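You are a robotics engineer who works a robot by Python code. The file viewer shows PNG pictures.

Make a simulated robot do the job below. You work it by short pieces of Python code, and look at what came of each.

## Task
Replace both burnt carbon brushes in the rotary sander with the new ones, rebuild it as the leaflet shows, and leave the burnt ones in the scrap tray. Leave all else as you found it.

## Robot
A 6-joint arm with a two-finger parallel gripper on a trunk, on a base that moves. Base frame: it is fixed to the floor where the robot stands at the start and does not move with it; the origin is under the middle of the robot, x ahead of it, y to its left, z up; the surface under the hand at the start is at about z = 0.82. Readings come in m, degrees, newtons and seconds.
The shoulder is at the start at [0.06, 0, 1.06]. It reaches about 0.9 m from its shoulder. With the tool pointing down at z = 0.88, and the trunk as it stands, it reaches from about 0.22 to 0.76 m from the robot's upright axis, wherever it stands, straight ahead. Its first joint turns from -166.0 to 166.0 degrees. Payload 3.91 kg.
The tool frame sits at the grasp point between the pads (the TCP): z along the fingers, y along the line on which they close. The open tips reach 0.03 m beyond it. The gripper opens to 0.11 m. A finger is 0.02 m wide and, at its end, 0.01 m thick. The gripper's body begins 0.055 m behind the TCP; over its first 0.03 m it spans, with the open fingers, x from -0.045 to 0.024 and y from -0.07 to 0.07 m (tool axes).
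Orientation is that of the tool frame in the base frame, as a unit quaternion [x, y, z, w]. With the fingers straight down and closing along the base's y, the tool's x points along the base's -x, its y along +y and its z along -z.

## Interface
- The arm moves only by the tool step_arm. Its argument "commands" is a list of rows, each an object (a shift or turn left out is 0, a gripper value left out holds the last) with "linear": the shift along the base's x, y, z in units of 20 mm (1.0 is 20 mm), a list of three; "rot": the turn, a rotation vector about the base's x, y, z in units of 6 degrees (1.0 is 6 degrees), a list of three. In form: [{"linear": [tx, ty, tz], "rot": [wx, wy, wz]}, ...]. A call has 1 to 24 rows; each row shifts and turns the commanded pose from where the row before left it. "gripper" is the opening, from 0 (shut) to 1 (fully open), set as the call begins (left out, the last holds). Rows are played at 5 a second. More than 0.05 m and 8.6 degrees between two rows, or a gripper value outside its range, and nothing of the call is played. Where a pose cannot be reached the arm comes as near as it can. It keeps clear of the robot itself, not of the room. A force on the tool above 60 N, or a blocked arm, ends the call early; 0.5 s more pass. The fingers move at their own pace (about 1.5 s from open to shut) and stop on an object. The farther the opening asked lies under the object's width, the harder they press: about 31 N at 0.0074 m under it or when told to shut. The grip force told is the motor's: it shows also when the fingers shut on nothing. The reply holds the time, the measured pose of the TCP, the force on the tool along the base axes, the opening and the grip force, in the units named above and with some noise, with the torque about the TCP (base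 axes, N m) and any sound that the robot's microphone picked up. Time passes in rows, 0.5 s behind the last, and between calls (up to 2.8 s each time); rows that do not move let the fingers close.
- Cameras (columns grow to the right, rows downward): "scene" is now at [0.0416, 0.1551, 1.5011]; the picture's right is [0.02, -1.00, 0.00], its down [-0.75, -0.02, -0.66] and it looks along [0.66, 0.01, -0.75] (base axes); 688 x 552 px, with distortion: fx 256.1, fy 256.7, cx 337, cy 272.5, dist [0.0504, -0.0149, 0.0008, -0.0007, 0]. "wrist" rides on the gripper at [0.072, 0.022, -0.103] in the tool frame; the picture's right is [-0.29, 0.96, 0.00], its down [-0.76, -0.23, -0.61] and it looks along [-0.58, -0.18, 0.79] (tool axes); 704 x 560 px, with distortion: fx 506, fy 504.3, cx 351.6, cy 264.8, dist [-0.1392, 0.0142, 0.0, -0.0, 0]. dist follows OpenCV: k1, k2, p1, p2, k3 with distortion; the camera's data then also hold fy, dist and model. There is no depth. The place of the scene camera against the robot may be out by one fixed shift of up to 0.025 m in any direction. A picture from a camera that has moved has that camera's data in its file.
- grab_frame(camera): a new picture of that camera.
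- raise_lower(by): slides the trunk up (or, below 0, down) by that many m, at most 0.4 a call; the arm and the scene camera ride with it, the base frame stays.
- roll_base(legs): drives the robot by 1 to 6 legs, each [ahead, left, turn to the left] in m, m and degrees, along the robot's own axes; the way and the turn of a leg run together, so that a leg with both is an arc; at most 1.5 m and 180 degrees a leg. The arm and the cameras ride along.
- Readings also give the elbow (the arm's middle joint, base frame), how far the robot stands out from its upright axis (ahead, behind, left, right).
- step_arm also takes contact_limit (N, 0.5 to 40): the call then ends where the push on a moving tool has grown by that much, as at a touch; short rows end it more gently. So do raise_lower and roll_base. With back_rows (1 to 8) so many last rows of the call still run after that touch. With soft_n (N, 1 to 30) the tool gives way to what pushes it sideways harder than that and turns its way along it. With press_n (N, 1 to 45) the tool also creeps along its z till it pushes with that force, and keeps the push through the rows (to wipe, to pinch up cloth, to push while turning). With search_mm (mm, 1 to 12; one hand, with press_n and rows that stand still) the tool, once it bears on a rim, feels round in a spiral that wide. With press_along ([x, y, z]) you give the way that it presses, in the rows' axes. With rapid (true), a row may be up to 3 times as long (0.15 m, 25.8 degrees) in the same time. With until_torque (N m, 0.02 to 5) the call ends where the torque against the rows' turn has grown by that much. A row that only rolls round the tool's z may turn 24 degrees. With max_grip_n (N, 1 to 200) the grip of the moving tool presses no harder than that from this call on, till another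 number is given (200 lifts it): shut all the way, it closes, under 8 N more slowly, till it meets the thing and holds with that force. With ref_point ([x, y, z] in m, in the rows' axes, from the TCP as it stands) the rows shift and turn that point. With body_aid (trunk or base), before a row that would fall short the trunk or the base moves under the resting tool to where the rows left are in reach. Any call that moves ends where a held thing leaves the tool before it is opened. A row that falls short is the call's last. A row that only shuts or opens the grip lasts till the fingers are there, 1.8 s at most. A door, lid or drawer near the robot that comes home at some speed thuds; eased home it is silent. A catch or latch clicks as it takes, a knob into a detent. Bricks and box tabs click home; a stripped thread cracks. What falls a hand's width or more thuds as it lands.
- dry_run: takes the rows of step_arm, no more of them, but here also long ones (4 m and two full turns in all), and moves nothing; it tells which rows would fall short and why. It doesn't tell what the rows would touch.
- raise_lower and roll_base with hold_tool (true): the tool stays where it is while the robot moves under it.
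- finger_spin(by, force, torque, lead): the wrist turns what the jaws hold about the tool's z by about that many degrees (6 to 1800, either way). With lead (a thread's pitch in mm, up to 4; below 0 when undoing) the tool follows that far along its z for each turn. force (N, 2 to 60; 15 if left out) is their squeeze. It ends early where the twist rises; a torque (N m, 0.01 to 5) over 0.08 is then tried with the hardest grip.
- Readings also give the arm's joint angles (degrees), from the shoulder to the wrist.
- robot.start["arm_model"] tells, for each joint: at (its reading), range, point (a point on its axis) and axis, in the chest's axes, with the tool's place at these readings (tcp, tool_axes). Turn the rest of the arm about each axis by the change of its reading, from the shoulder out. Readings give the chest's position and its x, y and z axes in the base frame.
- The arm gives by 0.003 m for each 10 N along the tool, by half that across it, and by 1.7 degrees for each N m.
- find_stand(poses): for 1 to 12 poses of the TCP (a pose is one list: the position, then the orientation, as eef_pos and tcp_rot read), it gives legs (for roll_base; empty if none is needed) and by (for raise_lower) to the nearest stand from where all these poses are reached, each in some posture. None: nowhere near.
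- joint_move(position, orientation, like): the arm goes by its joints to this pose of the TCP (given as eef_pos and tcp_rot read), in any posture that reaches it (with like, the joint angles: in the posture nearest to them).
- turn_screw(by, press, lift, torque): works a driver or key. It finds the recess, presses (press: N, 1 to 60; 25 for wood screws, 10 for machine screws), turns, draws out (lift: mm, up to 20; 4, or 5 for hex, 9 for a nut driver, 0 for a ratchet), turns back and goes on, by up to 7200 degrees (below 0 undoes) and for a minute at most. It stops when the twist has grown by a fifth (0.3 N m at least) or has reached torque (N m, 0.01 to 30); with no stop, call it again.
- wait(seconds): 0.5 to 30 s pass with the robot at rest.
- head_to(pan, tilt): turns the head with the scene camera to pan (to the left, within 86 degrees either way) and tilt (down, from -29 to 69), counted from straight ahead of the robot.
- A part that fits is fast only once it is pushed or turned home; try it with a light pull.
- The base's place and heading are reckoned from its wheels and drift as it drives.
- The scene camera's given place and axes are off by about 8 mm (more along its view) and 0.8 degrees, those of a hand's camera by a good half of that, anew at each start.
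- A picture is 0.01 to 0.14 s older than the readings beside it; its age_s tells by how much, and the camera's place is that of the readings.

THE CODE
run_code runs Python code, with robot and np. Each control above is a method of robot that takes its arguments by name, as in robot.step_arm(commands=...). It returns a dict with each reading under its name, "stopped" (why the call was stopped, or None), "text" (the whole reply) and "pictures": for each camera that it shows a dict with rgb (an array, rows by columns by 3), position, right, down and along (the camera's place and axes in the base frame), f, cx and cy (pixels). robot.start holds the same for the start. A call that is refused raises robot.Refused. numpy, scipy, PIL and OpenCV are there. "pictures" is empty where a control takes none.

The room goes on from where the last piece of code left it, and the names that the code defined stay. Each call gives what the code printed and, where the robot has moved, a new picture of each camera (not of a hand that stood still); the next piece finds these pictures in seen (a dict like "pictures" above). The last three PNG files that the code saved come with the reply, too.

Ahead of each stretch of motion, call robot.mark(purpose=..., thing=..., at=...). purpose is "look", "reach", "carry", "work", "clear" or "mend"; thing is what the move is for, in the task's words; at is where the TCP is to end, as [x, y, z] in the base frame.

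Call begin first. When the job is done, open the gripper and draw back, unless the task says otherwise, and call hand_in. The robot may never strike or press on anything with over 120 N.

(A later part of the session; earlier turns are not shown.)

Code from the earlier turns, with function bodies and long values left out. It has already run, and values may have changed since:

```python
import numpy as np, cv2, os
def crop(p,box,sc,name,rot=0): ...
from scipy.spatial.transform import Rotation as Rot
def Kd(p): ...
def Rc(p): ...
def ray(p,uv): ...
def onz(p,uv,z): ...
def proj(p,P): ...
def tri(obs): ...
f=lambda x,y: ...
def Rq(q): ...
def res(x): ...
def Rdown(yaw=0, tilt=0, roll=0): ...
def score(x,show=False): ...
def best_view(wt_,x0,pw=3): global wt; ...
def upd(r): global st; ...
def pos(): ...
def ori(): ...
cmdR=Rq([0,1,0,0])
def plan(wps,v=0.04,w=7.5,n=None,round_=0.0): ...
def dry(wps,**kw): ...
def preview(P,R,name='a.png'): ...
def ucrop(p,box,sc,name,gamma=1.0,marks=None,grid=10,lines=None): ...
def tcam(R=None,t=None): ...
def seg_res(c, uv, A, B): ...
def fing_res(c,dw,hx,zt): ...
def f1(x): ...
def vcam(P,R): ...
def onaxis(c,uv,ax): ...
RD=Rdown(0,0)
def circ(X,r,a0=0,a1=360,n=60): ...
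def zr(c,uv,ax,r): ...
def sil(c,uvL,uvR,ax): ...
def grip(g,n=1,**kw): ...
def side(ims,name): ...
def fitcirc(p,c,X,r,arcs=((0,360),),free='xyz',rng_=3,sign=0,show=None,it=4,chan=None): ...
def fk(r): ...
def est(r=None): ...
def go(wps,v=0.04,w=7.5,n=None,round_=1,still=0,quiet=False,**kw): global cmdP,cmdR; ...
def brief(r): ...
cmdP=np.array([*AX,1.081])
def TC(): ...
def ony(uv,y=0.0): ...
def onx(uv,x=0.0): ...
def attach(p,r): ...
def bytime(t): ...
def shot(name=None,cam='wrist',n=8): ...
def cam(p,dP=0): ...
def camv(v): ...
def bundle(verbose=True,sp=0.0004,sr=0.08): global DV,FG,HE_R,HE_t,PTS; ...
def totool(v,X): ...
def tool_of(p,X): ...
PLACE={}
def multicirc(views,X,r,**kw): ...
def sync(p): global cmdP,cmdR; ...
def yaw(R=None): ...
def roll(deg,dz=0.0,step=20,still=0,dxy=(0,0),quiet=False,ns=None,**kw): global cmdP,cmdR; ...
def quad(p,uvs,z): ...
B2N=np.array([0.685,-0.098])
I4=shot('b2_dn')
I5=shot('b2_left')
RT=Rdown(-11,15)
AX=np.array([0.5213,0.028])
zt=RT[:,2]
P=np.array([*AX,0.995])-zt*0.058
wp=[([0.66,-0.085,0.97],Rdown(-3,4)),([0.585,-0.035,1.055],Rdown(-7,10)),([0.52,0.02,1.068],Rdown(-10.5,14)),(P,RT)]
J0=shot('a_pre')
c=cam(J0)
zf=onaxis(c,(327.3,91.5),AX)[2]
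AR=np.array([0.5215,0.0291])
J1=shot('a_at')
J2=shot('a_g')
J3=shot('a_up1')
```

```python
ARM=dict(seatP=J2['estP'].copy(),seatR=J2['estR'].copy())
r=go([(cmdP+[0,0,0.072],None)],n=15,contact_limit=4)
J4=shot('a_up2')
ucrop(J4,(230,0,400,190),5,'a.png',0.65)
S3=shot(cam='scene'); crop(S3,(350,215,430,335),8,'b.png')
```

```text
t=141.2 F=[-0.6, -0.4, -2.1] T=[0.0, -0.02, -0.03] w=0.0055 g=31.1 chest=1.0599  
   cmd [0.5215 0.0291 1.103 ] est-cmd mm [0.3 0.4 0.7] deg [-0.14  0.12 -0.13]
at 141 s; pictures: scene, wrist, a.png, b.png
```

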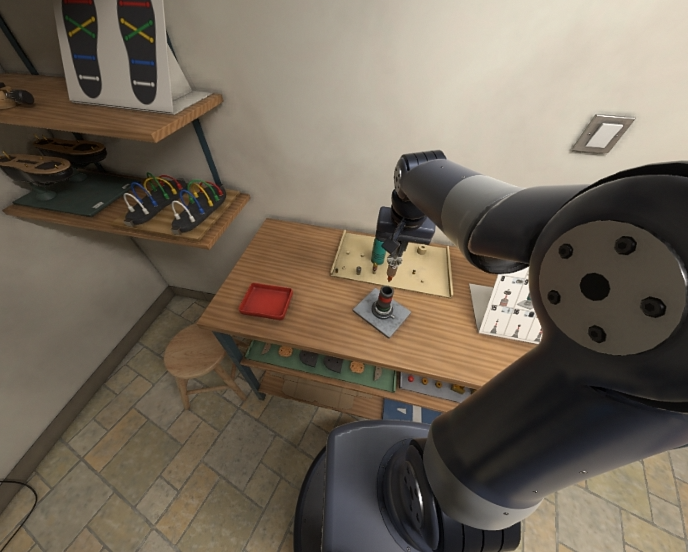

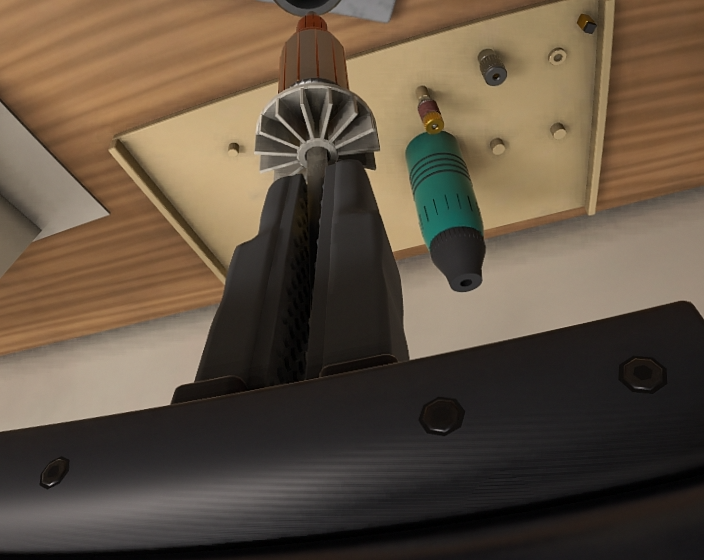

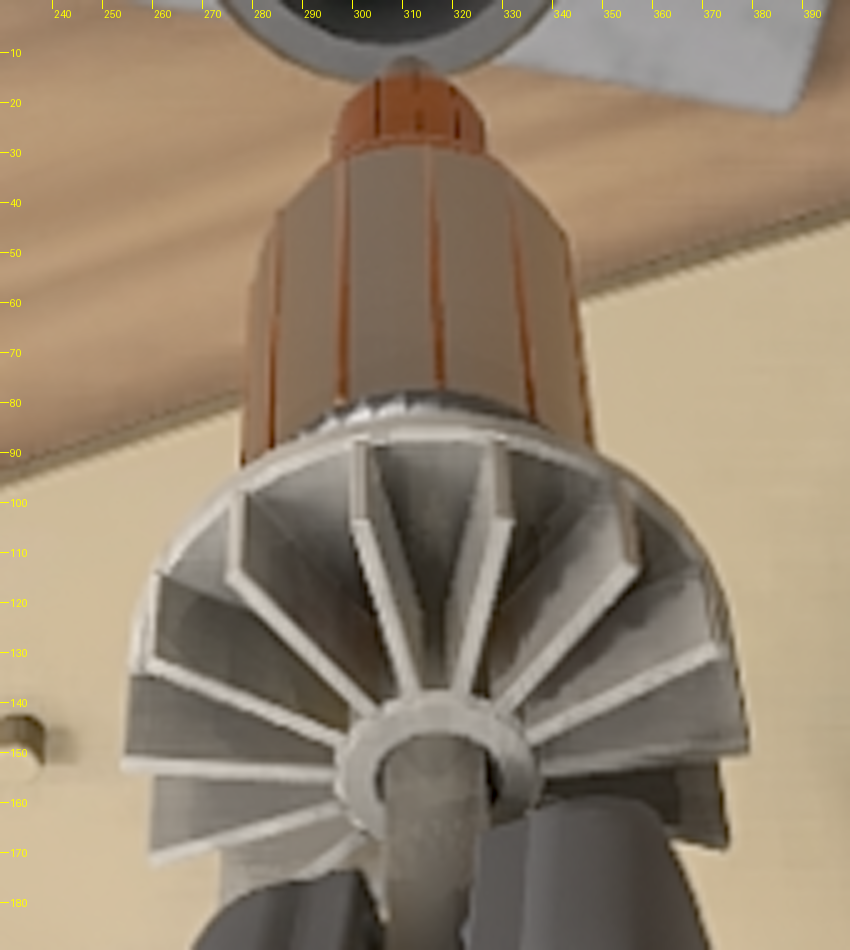

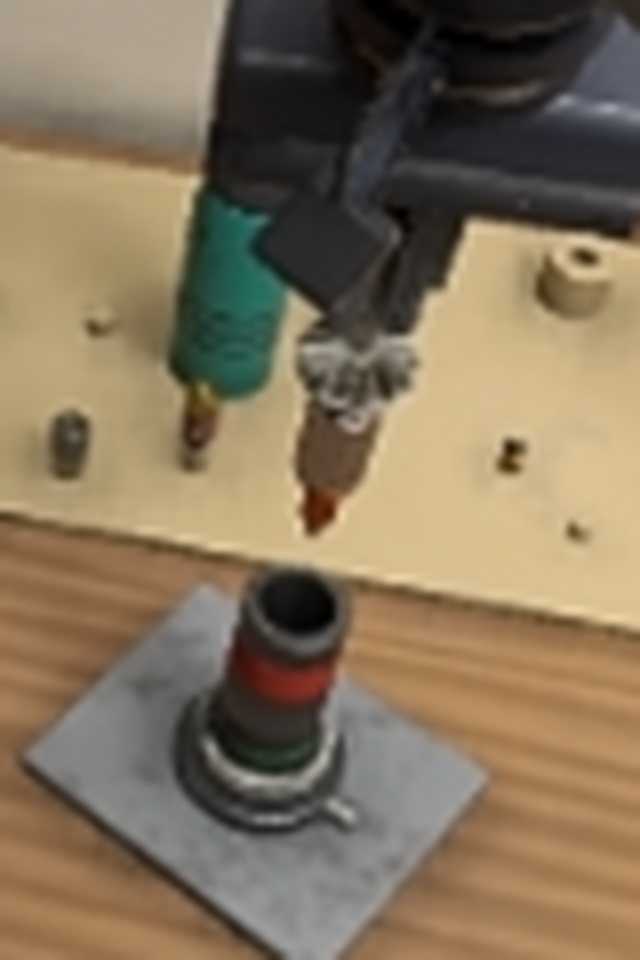

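```python
c=cam(J4); ax=J4['estP'][:2]
print('TCP',J4['estP'])
print('comm',sil(c,(295.6,29),(326.6,28.5),ax),'core',sil(c,(278.5,70),(346,68),ax),'fan',sil(c,(253.8,152.3),(379.3,149.3),ax),'tip',sil(c,(306.5,13.5),(316,13.5),ax))
print('tip z',zr(c,(311.3,10.5),ax,0.002),'comm bot',zr(c,(311.3,13.7),ax,0.006),'core bot',zr(c,(312,28.5),ax,0.0125),'fan hub',onaxis(c,(316.8,154),ax))
print('stator top',fitcirc(J4,c,[*AX,0.936],0.019,[(-60,20)],'z',rng_=6))
```

```text
TCP [0.5216 0.0295 1.1034]
comm (np.float64(12.158464591711278), np.float64(0.07981384385351634)) core (np.float64(23.556826567044226), np.float64(0.04642955733427309)) fan (np.float64(35.98783462595348), np.float64(-0.47994321144242263)) tip (np.float64(3.910178817223463), np.float64(-0.1463405566114566))
tip z 0.973908430014143 comm bot 0.9855169066233143 core bot 1.0110456800119687 fan hub [0.5218 0.0299 1.0633]
stator top (array([0.5213, 0.028 , 0.9343, 0.019 ]), 0.09738520855193544, 16)
at 141 s; pictures: none, as the robot has not moved
```

```python
HO=PTS['holder'].copy(); sync(J4)
P=[HO[0],HO[1],0.992]
wp=[([0.60,-0.025,1.095],RT),([0.74,-0.118,1.045],RT),([0.79,-0.142,1.008],RT),(P,RT)]
print(dry(wp,round_=1))
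robot.mark(purpose='carry',thing='armature with fan, to its holder on the mat',at=[HO[0],HO[1],0.96])
r=go(wp,v=0.025,still=2)
K0=shot('a_hov'); c=cam(K0)
L=[proj(c,circ(HO,0.0158)),proj(c,circ(HO,0.0066))]
ucrop(K0,(250,0,380,110),8,'a.png',0.7,lines=L)
print(K0['estP'],np.degrees(Rot.from_matrix(K0['estR']@J4['estR'].T).as_rotvec()))
```

```text
every row is in reach
t=145.5 F=[-0.2, 0.2, -1.6] T=[0.01, 0.0, 0.0] w=0.0055 g=31.1 chest=1.0603 {'mean force': [0.23, 0.01, -1.66]} 
   cmd [ 0.7958 -0.1447  0.992 ] est-cmd mm [-0.3 -0.4  0.9] deg [-0.02 -0.35  0.36]
[ 0.7954 -0.1449  0.993 ] [ 0.0867 -0.3977  0.417 ]
at 146 s; pictures: scene, wrist, a.png
```

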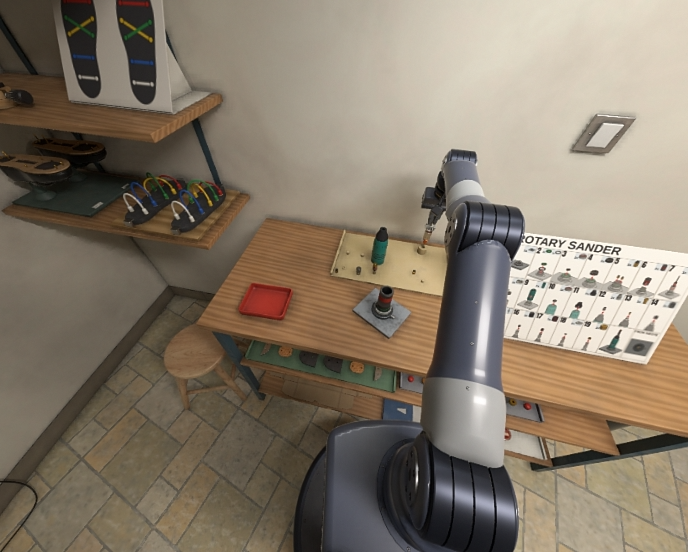

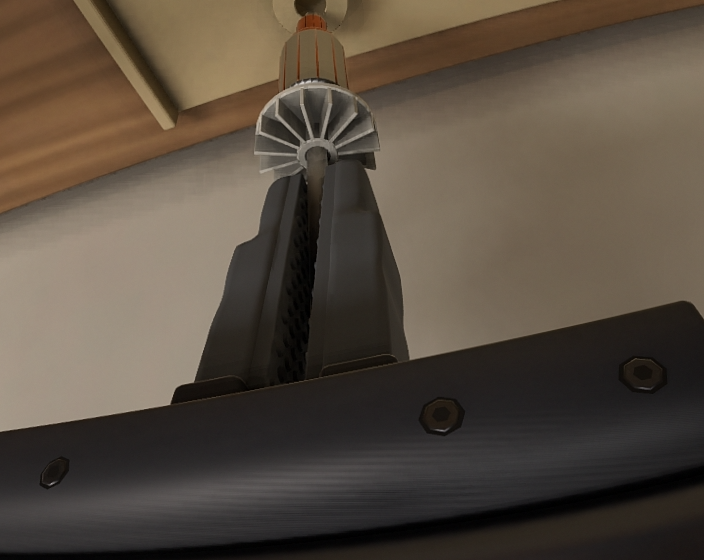

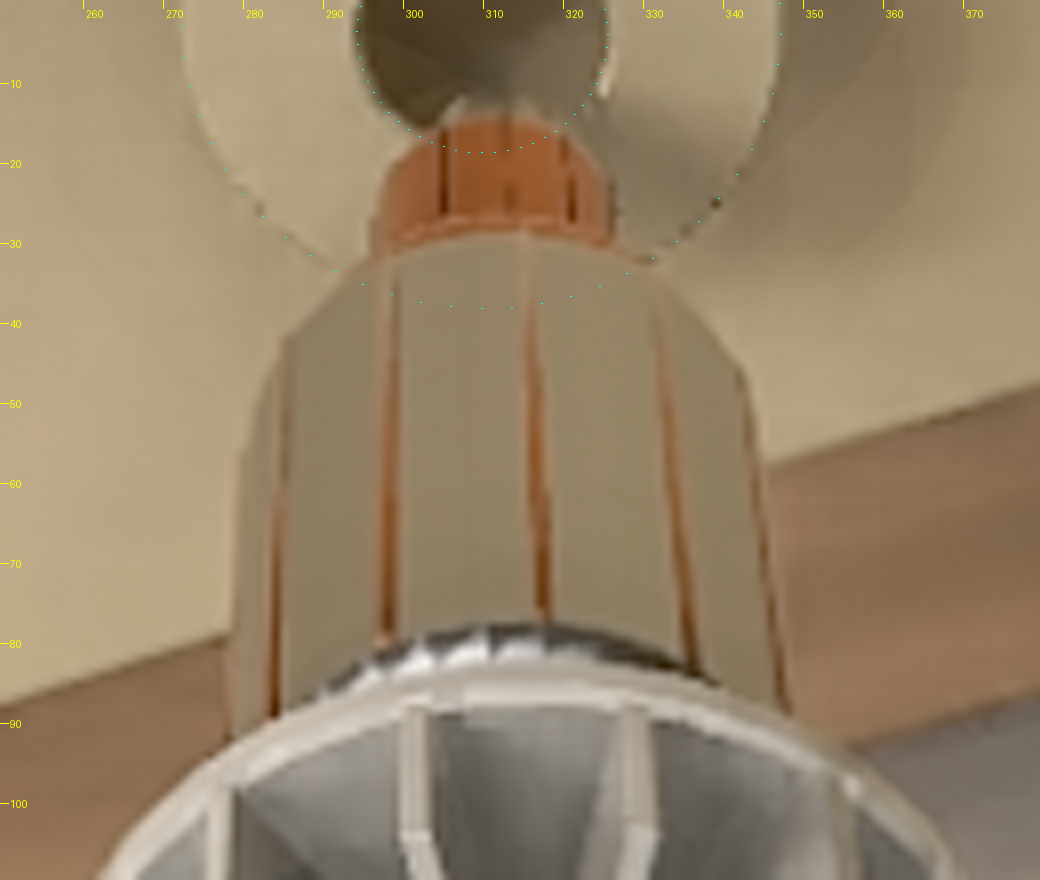

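```python
P=cmdP+[-0.0004,-0.0002,0]
r=go([(P+[0,0,-0.010],None),(P+[0,0,-0.040],None)],n=16,round_=0,contact_limit=3)
K1=shot('a_in'); print(K1['estP'])
ucrop(K1,(250,0,380,110),6,'a.png',0.7)
```

```text
t=149.2 F=[0.1, -0.2, 0.1] T=[-0.01, 0.03, -0.04] w=0.0055 g=30.9 chest=1.0603  STOP: stopped in row 16: the force on the tool changed by as much as was asked; the commanded pose now lies on the row's line, as far along as the tool got
   cmd [ 0.7954 -0.1449  0.9589] est-cmd mm [-0.4 -0.4  0. ] deg [-0.11 -0.22  0.23]
[ 0.7949 -0.1451  0.959 ]
at 149 s; pictures: scene, wrist, a.png
```

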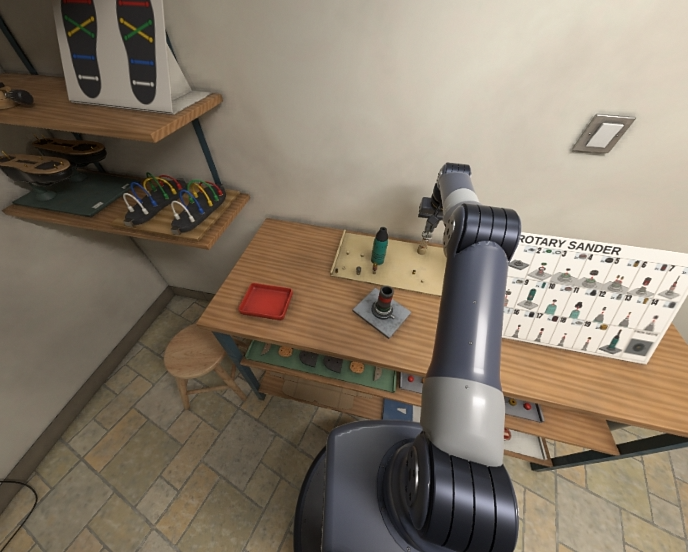

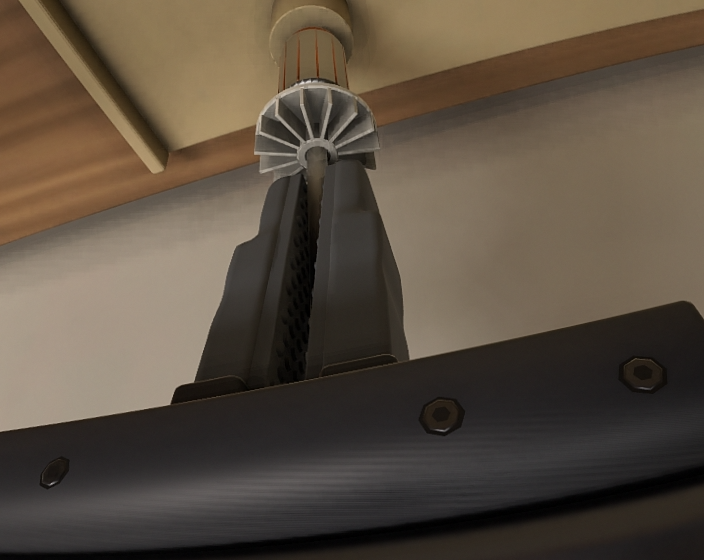

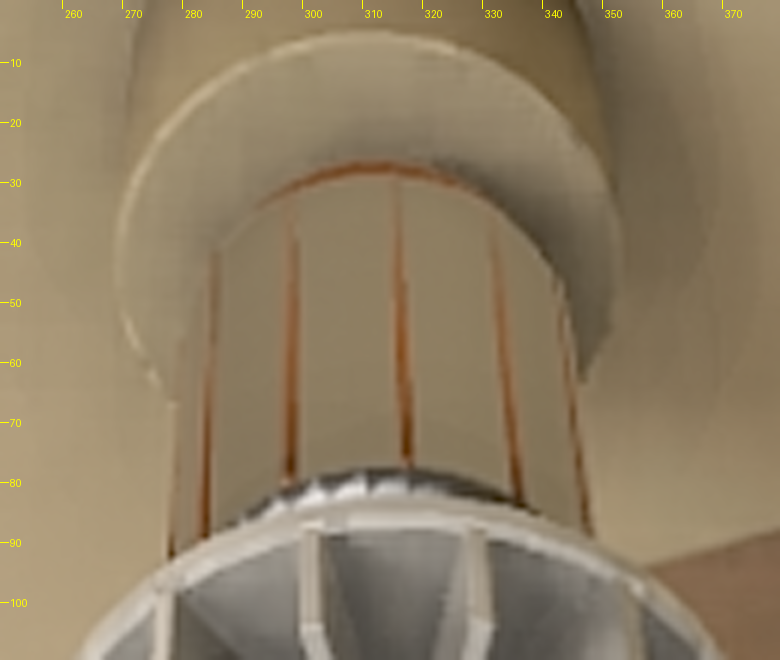

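```python
PLACE['arm']=dict(P=K1['estP'].copy(),cmd=cmdP.copy(),R=cmdR.copy())
robot.mark(purpose='clear',thing='armature with fan',at=(cmdP-zt*0.062).tolist())
r=grip(0.3,3)
K2=shot('a_rel')
r=go([(cmdP-zt*0.062,None)],v=0.018)
K3=shot('a_left')
side([ucrop(p,(230,0,420,370),2.5,None,0.65) for p in (K2,K3)],'b.png')
AX=np.array([0.5213,0.0286])
robot.mark(purpose='reach',thing='field (stator)',at=[*AX,0.94])
r=go([([0.70,-0.10,1.035],Rdown(-8,11)),([0.57,-0.005,1.015],Rdown(-2,3)),([0.526,0.025,0.99],Rdown(0,0.5)),([*AX,0.972],RD)],v=0.035,gripper=0.5,still=1)
L0=shot('s_pre'); c=cam(L0)
f_=fitcirc(L0,c,[*AX,0.9343],0.019,[(-100,100)],'xy',rng_=5); print(f_,tool_of(L0,f_[0]))
ucrop(L0,(220,0,450,260),4,'a.png',0.6)
```

```text
t=150.4 F=[0.3, 0.5, 0.0] T=[0.0, 0.01, 0.02] w=0.0332 g=0.1 chest=1.0603 {'mean force': [-0.17, 0.02, -0.04]} 
t=151.8 F=[0.5, 0.8, 0.0] T=[-0.02, 0.0, -0.03] w=0.0332 g=0.0 chest=1.0603  
   cmd [ 0.7796 -0.1419  1.0188] est-cmd mm [0.1 0.1 0. ] deg [-0.22 -0.21  0.21]
t=155.2 F=[0.2, 1.0, 0.1] T=[0.01, 0.0, 0.01] w=0.0555 g=0.0 chest=1.0608  
   cmd [0.5213 0.0286 0.972 ] est-cmd mm [ 0.9 -1.1  0.1] deg [ 0.11 -0.11 -0.11]
(array([0.5219, 0.0288, 0.9343, 0.019 ]), 0.19414045743396396, 49) [0.0006 0.0009 0.0376]
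at 155 s; pictures: scene, wrist, b.png, a.png
```

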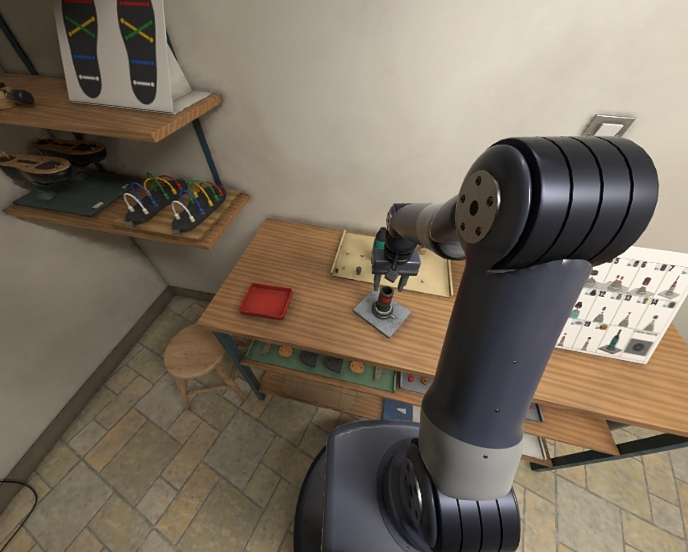

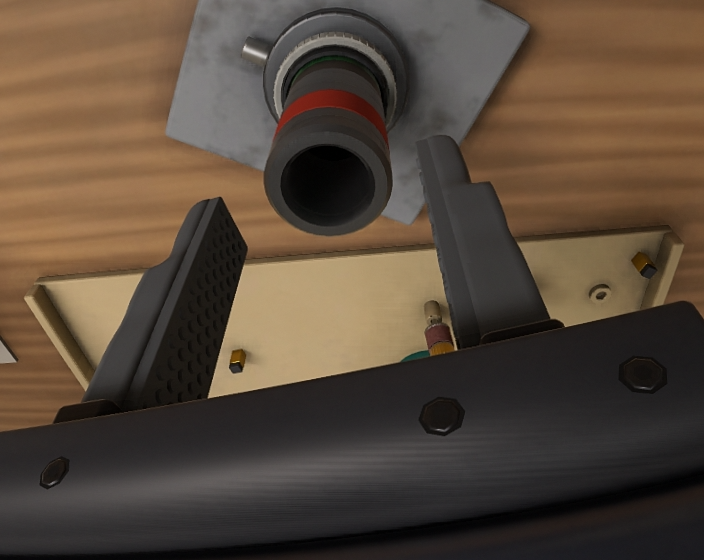

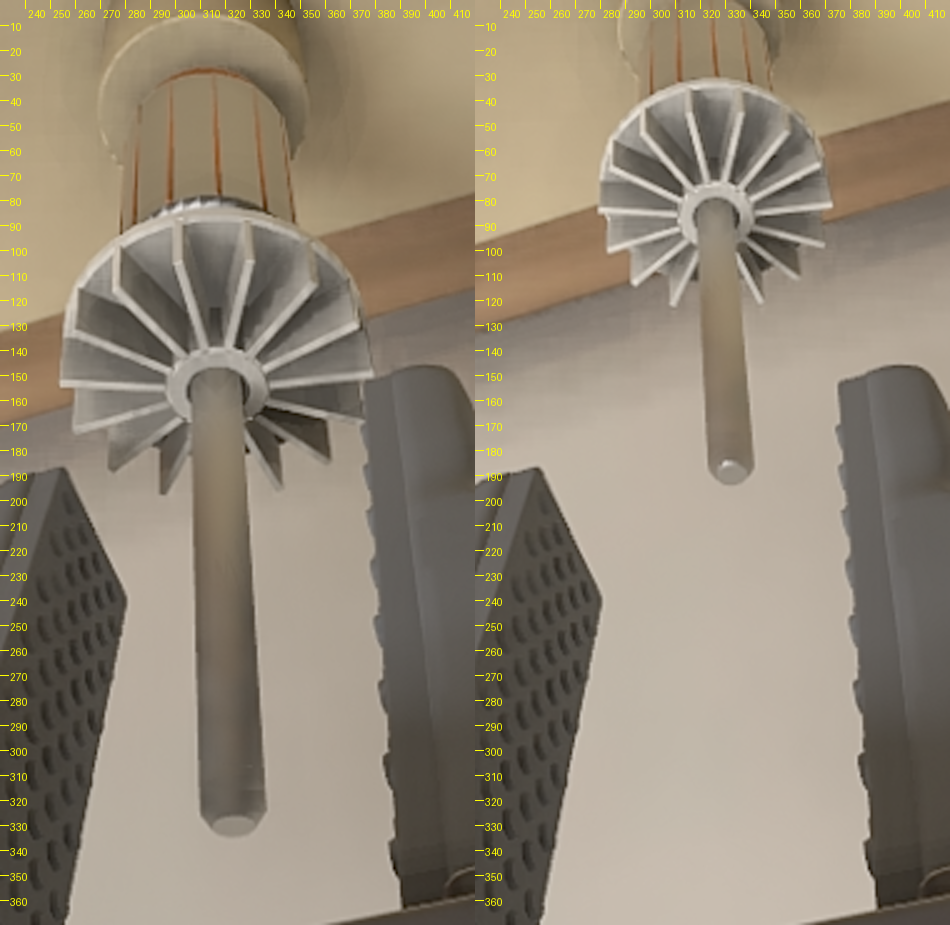

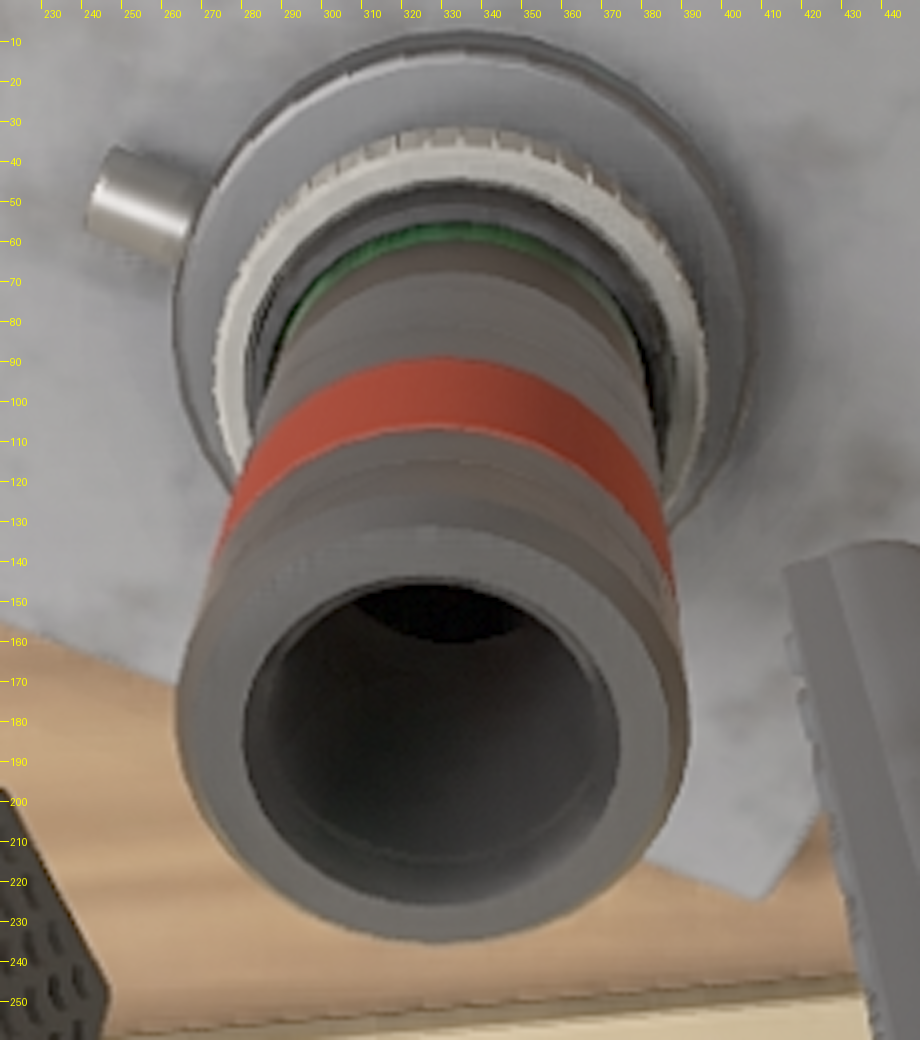

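```python
c=cam(L0); a_=f_[0][:2]
print('stator bottom',zr(c,(331,67.5),a_,0.019),'holder bottom',zr(c,(333,59.3),a_,0.019),'ring top',zr(c,(334,44.3),a_,0.0215))
print('bore',fitcirc(L0,c,[*a_,0.9355],0.0142,[(0,360)],'xyr',rng_=5,sign=1))
sync(L0)
r=go([([*a_,0.938],RD)],v=0.013,still=1)
L1=shot('s_at')
r=grip(0,3)
L2=shot('s_g'); STA=dict(seatP=L2['estP'].copy(),seatR=L2['estR'].copy())
robot.mark(purpose='work',thing='field (stator): lift off',at=[*a_,0.965])
r=go([(cmdP+[0,0,0.008],None)],n=6,contact_limit=18)
L3=shot('s_p')
side([ucrop(p,(220,10,450,330),2.4,None,0.6) for p in (L1,L2,L3)],'a.png')
```

```text
stator bottom 0.8809974449286622 holder bottom 0.8701289300885732 ring top 0.8571390267606519
bore (array([0.5222, 0.0285, 0.9355, 0.014 ]), 0.10884046467347383, 85)
t=156.3 F=[0.3, -0.1, 0.5] T=[0.01, -0.02, -0.01] w=0.0555 g=0.0 chest=1.0608  
   cmd [0.5219 0.0288 0.938 ] est-cmd mm [-1.9  0.8  0.8] deg [ 0.11  0.   -0.11]
t=157.5 F=[0.4, -0.5, 1.1] T=[-0.05, -0.04, 0.01] w=0.0378 g=30.6 chest=1.0608 {'mean force': [0.18, -0.95, 1.13]} 
t=159.1 F=[0.6, -0.3, -0.9] T=[0.0, 0.02, -0.01] w=0.0378 g=31.5 chest=1.0608  
   cmd [0.5219 0.0288 0.946 ] est-cmd mm [-1.7  0.8  0.2] deg [ 0.   -0.11  0.46]
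at 159 s; pictures: scene, wrist, a.png
```

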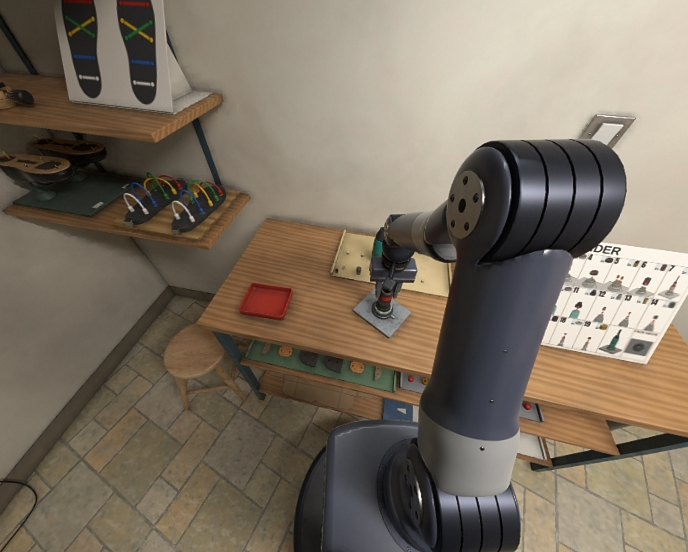

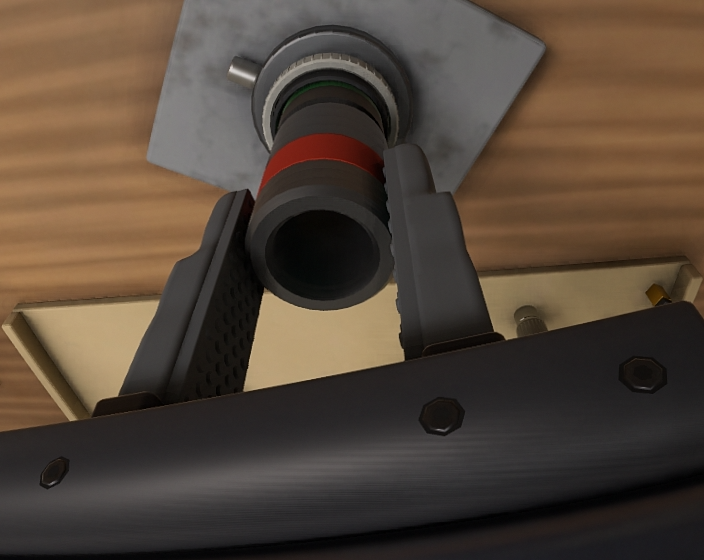

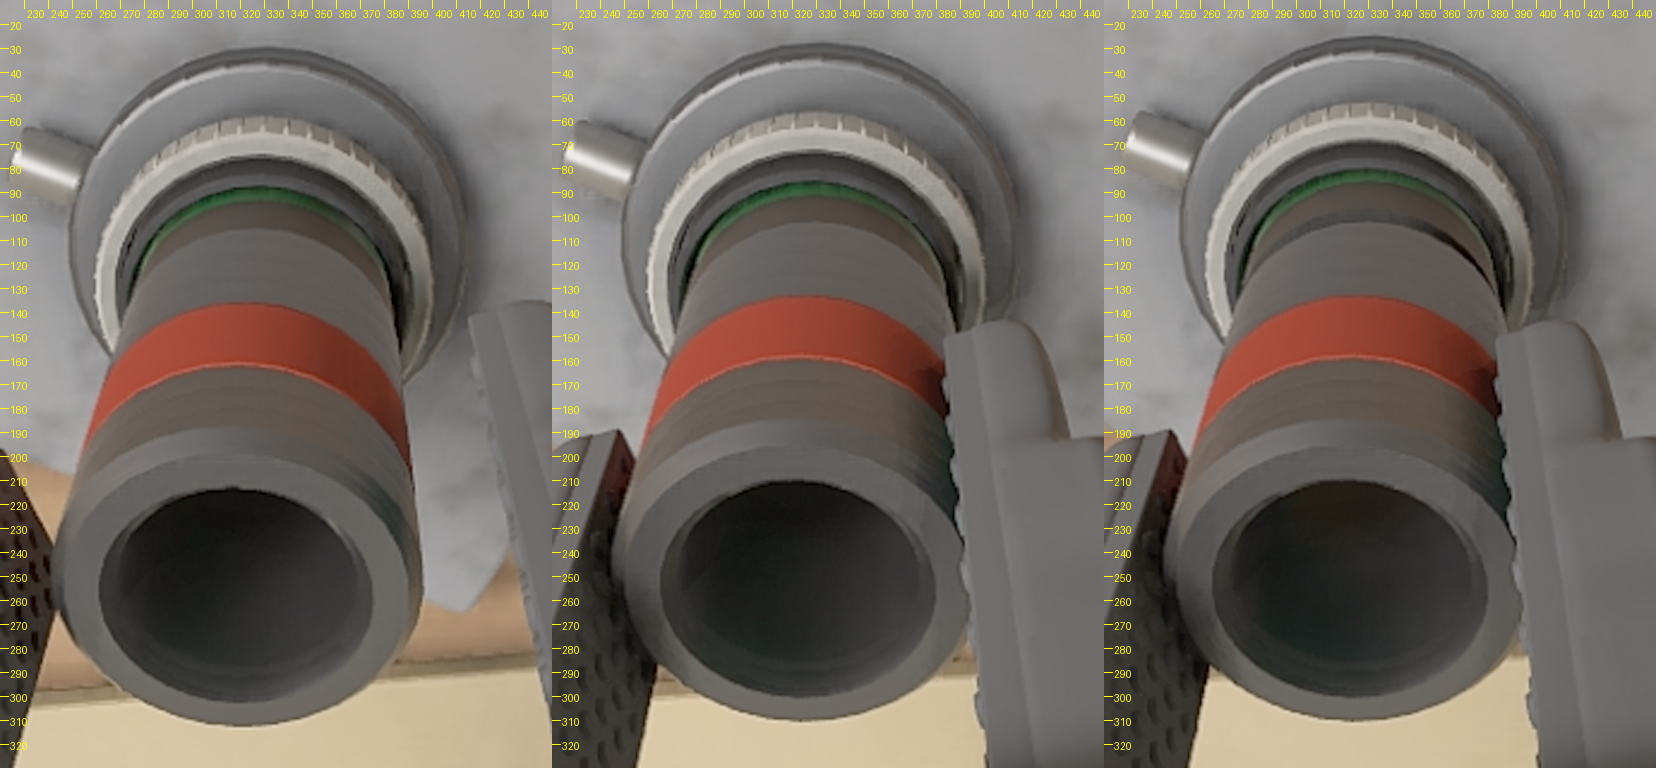

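```python
r=go([(cmdP+[0,0,0.020],None)],n=4,contact_limit=4)
L4=shot('s_up')
STP=np.array([0.647,-0.033])
robot.mark(purpose='carry',thing='field (stator), to the mat',at=[*STP,0.887])
r=go([([0.575,0.003,0.965],None),([0.637,-0.029,0.93],None),([*STP,0.896],RD)],v=0.03)
r=go([([*STP,0.882],RD)],n=9,contact_limit=3)
L5=shot('s_dn')
ucrop(L4,(240,10,420,150),6,'a.png',0.5)
S4=shot(cam='scene'); crop(S4,(350,250,440,340),8,'b.png')
```

```text
t=160.3 F=[-0.3, -0.4, -2.4] T=[0.0, -0.01, -0.03] w=0.0378 g=31.1 chest=1.0608  
   cmd [0.5219 0.0288 0.966 ] est-cmd mm [-1.3  1.7  0.7] deg [ 0.   -0.11  0.46]
t=162.3 F=[-0.4, -0.8, -1.8] T=[-0.01, 0.01, 0.02] w=0.0378 g=30.2 chest=1.0608  
   cmd [ 0.647 -0.033  0.896] est-cmd mm [-0.2  0.3  0.2] deg [ 0.   -0.11  0.46]
t=164.4 F=[-0.4, -1.7, -0.3] T=[0.02, 0.04, 0.01] w=0.0378 g=31.5 chest=1.0608  STOP: stopped in row 8: the force on the tool changed by as much as was asked; the commanded pose now lies on the row's line, as far along as the tool got
   cmd [ 0.647  -0.033   0.8874] est-cmd mm [-0.1  1.2  0. ] deg [ 0.   -0.11  0.46]
at 164 s; pictures: scene, wrist, a.png, b.png
```

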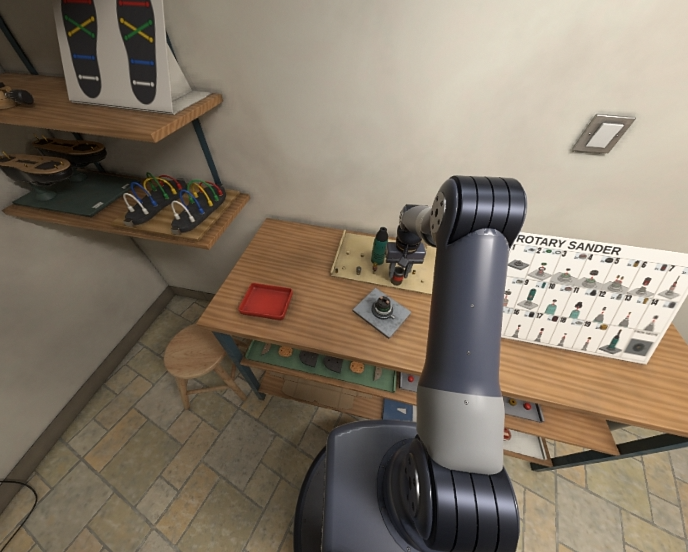

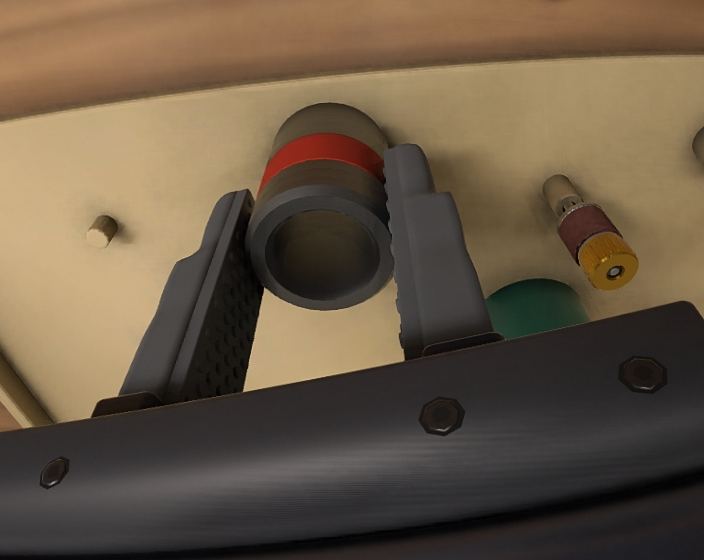

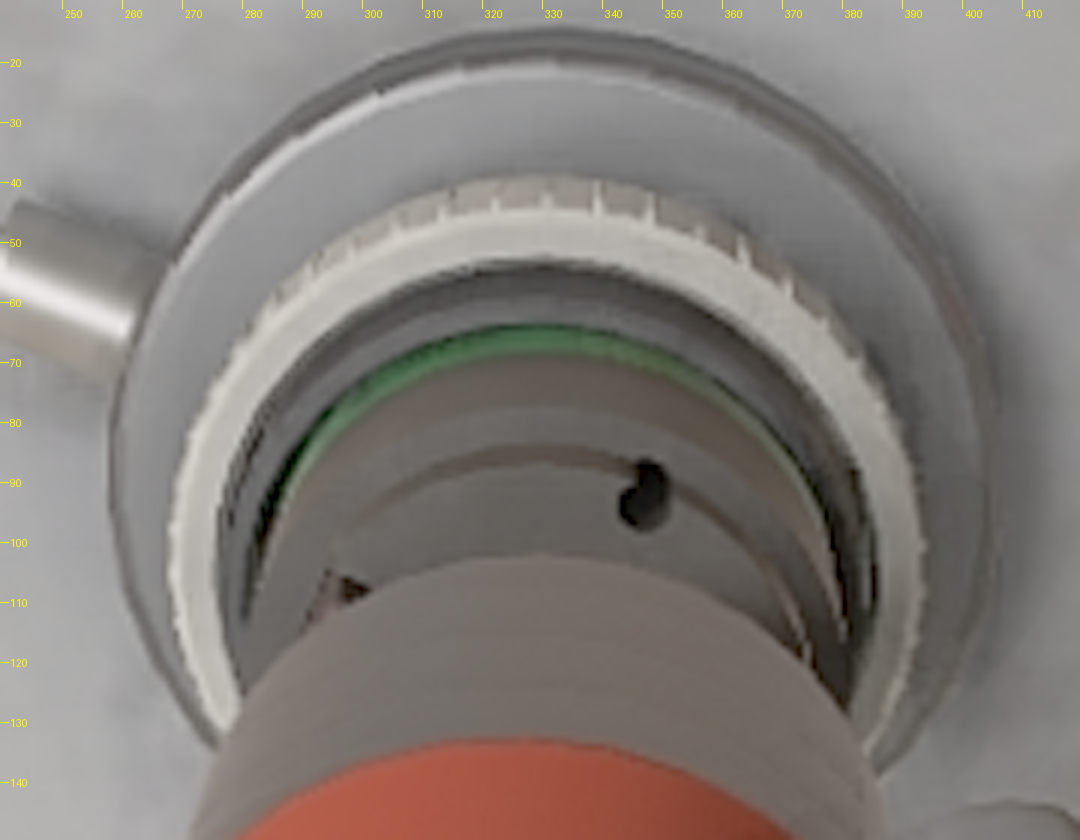

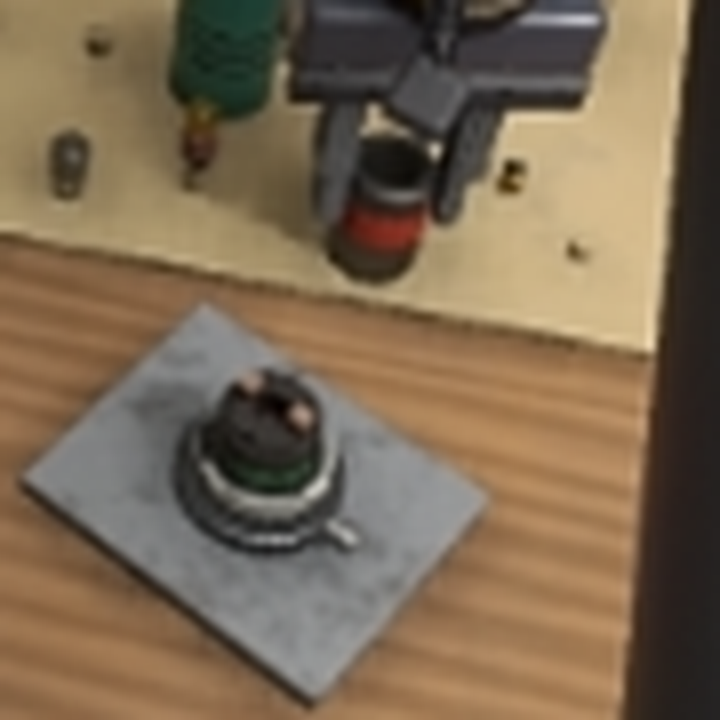

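```python
PLACE['stator']=dict(P=L5['estP'].copy(),cmd=cmdP.copy(),R=cmdR.copy())
robot.mark(purpose='clear',thing='field (stator)',at=[*STP,0.925])
r=grip(0.5,2)
r=go([(cmdP+[0,0,0.038],None)],v=0.02)
L6=shot('s_left')
AX=np.array([0.5220,0.0287]); eb=np.array([np.cos(np.radians(50.2)),np.sin(np.radians(50.2))])
robot.mark(purpose='reach',thing='burnt carbon brush',at=[*(AX-0.011*eb),0.915])
r=go([([0.60,-0.012,0.955],Rdown(10)),([0.535,0.018,0.95],Rdown(26))],v=0.03,gripper=0.17)
M0=shot('br_v1')
r=go([([*(AX-0.011*eb),0.932],Rdown(50.2))],v=0.012,w=6,still=1)
M1=shot('br_v2')
side([ucrop(M0,(250,60,400,200),5.5,None,0.5),ucrop(M1,(250,110,400,250),5.5,None,0.5)],'a.png')
```

```text
t=165.2 F=[-0.5, 0.3, -0.7] T=[-0.02, 0.0, -0.02] w=0.0547 g=0.0 chest=1.0608 {'mean force': [-0.24, 0.06, -0.52]} 
t=166.0 F=[0.4, 0.6, 0.2] T=[0.02, 0.0, -0.02] w=0.0547 g=0.1 chest=1.0608  
   cmd [ 0.647  -0.033   0.9254] est-cmd mm [-0.6  0.3 -0.2] deg [ 0.   -0.11  0.46]
t=167.7 F=[0.7, 0.2, -0.1] T=[-0.03, -0.01, 0.02] w=0.0192 g=0.0 chest=1.0608  
   cmd [0.535 0.018 0.95 ] est-cmd mm [-0.2  1.4 -0.3] deg [ 0.16 -0.2   0.13]
t=169.3 F=[0.6, 0.8, -0.3] T=[0.01, 0.04, -0.04] w=0.0192 g=0.0 chest=1.0608  
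   cmd [0.515  0.0202 0.932 ] est-cmd mm [-1.4  0.8 -0.5] deg [0.   0.   0.21]
at 169 s; pictures: scene, wrist, a.png
```

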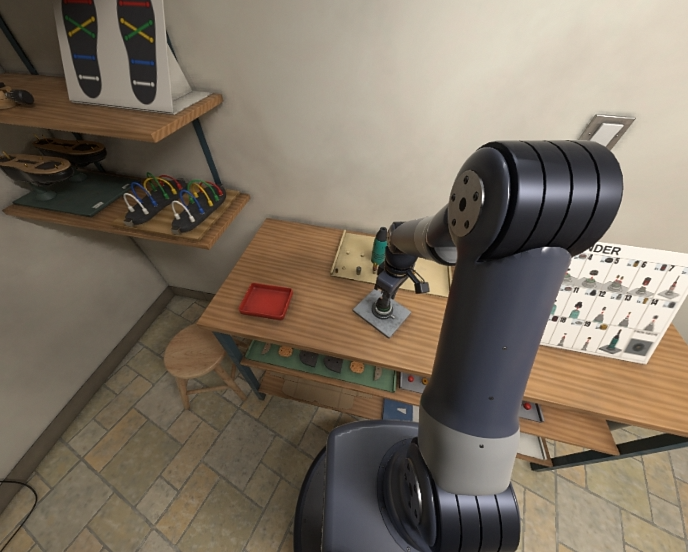

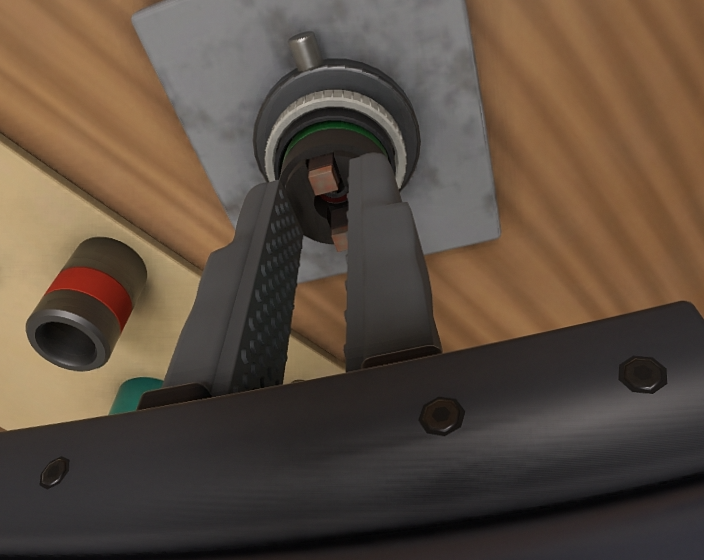

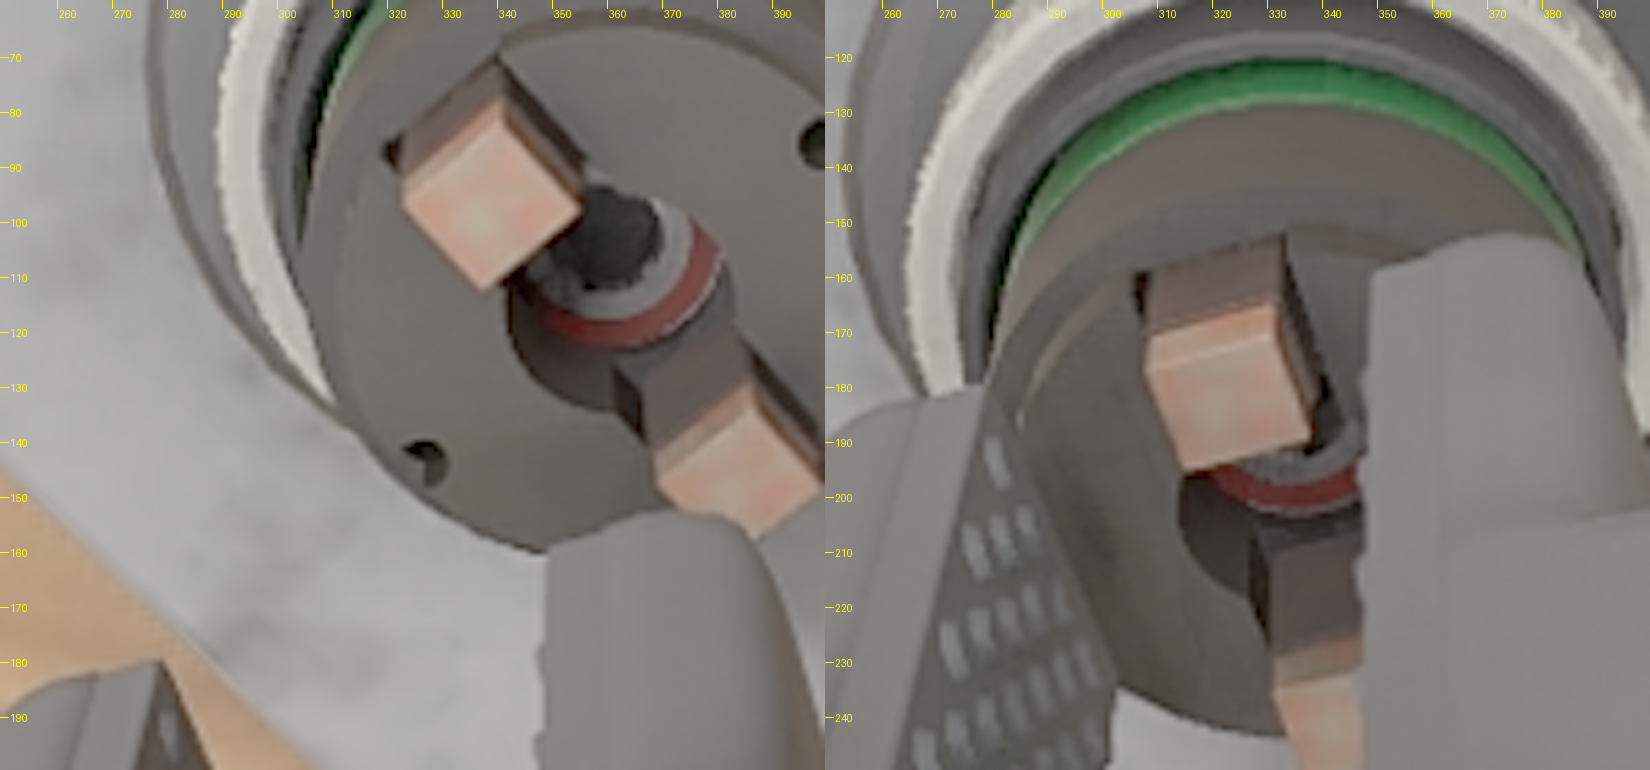

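```python
a0=[(322.4,97),(340.3,83.2),(355.5,96.7),(337.5,112.3)];a1=[(308,177),(331,170.8),(338.2,189.5),(314.6,195.3)]
for u0,u1 in zip(a0+[(368.8,145.5),(339.8,69.3),(318.8,86.5)],a1+[(331.3,234.5),(333,151.7),(305.3,159.5)]): print(tri([(cam(M0),u0),(cam(M1),u1)]))
for z in (0.889,0.891,0.893):
    quad(M0,a0,z);quad(M1,a1,z)
for p in (M0,M1):
    c=cam(p); print('ring',fitcirc(p,c,[*AX,0.857],0.0265,[(150,330)],'xyz',rng_=4,sign=-1),'plate',fitcirc(p,c,[*AX,0.881],0.019,[(-30,100)] if p is M0 else [(20,70)],'z',rng_=4,sign=1))
ucrop(M0,(295,40,430,170),8,'a.png',0.4)
```

```text
(array([0.5145, 0.015 , 0.8934]), [0.00015981102169582848, 0.00015981102169601398])
(array([0.5097, 0.0198, 0.8923]), [0.00027548422389930523, 0.00027548422389912135])
(array([0.513 , 0.0248, 0.8934]), [2.562813627687647e-05, 2.5628136276845598e-05])
(array([0.5193, 0.0202, 0.8923]), [9.245467287325077e-08, 9.245467294546889e-08])
(array([0.5283, 0.0318, 0.8934]), [0.00011135472356580997, 0.00011135472356558424])
(array([0.5085, 0.0193, 0.8818]), [0.0003483899169394394, 0.00034838991693944717])
(array([0.5151, 0.0133, 0.8827]), [0.00018793261212816064, 0.00018793261212818292])
centre [0.5156 0.02   0.889 ] sides [7.2  6.42 7.72 6.91] [ 137.2   56.5  -38.7 -128.3] yaw -38.3 tool [17.4  9.  60.1]
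centre [0.5159 0.0209 0.889 ] sides [7.41 6.84 7.72 6.71] [ 140.1   51.2  -40.9 -131.4] yaw -40.3 tool [-1.4 -1.7 42.5]
centre [0.5149 0.0199 0.891 ] sides [7.11 6.34 7.62 6.82] [ 137.2   56.5  -38.7 -128.3] yaw -38.3 tool [18.1  9.3 58.1]
centre [0.5149 0.0204 0.891 ] sides [7.3  6.74 7.61 6.62] [ 140.1   51.2  -40.9 -131.4] yaw -40.3 tool [-0.4 -1.3 40.5]
centre [0.5142 0.0199 0.893 ] sides [7.01 6.25 7.52 6.73] [ 137.2   56.5  -38.7 -128.3] yaw -38.3 tool [18.8  9.5 56.1]
centre [0.5139 0.02   0.893 ] sides [7.19 6.64 7.5  6.52] [ 140.1   51.2  -40.9 -131.4] yaw -40.3 tool [ 0.6 -0.8 38.5]
ring (array([0.5236, 0.028 , 0.8542, 0.0265]), 0.13524712074153072, 43) plate (array([0.522 , 0.0287, 0.881 , 0.019 ]), 0.643833558211565, 19)
ring (array([0.5236, 0.029 , 0.855 , 0.0265]), 0.10121719842094817, 38) plate (array([0.522 , 0.0287, 0.8818, 0.019 ]), 0.275561960715127, 8)
at 169 s; pictures: a.png
```

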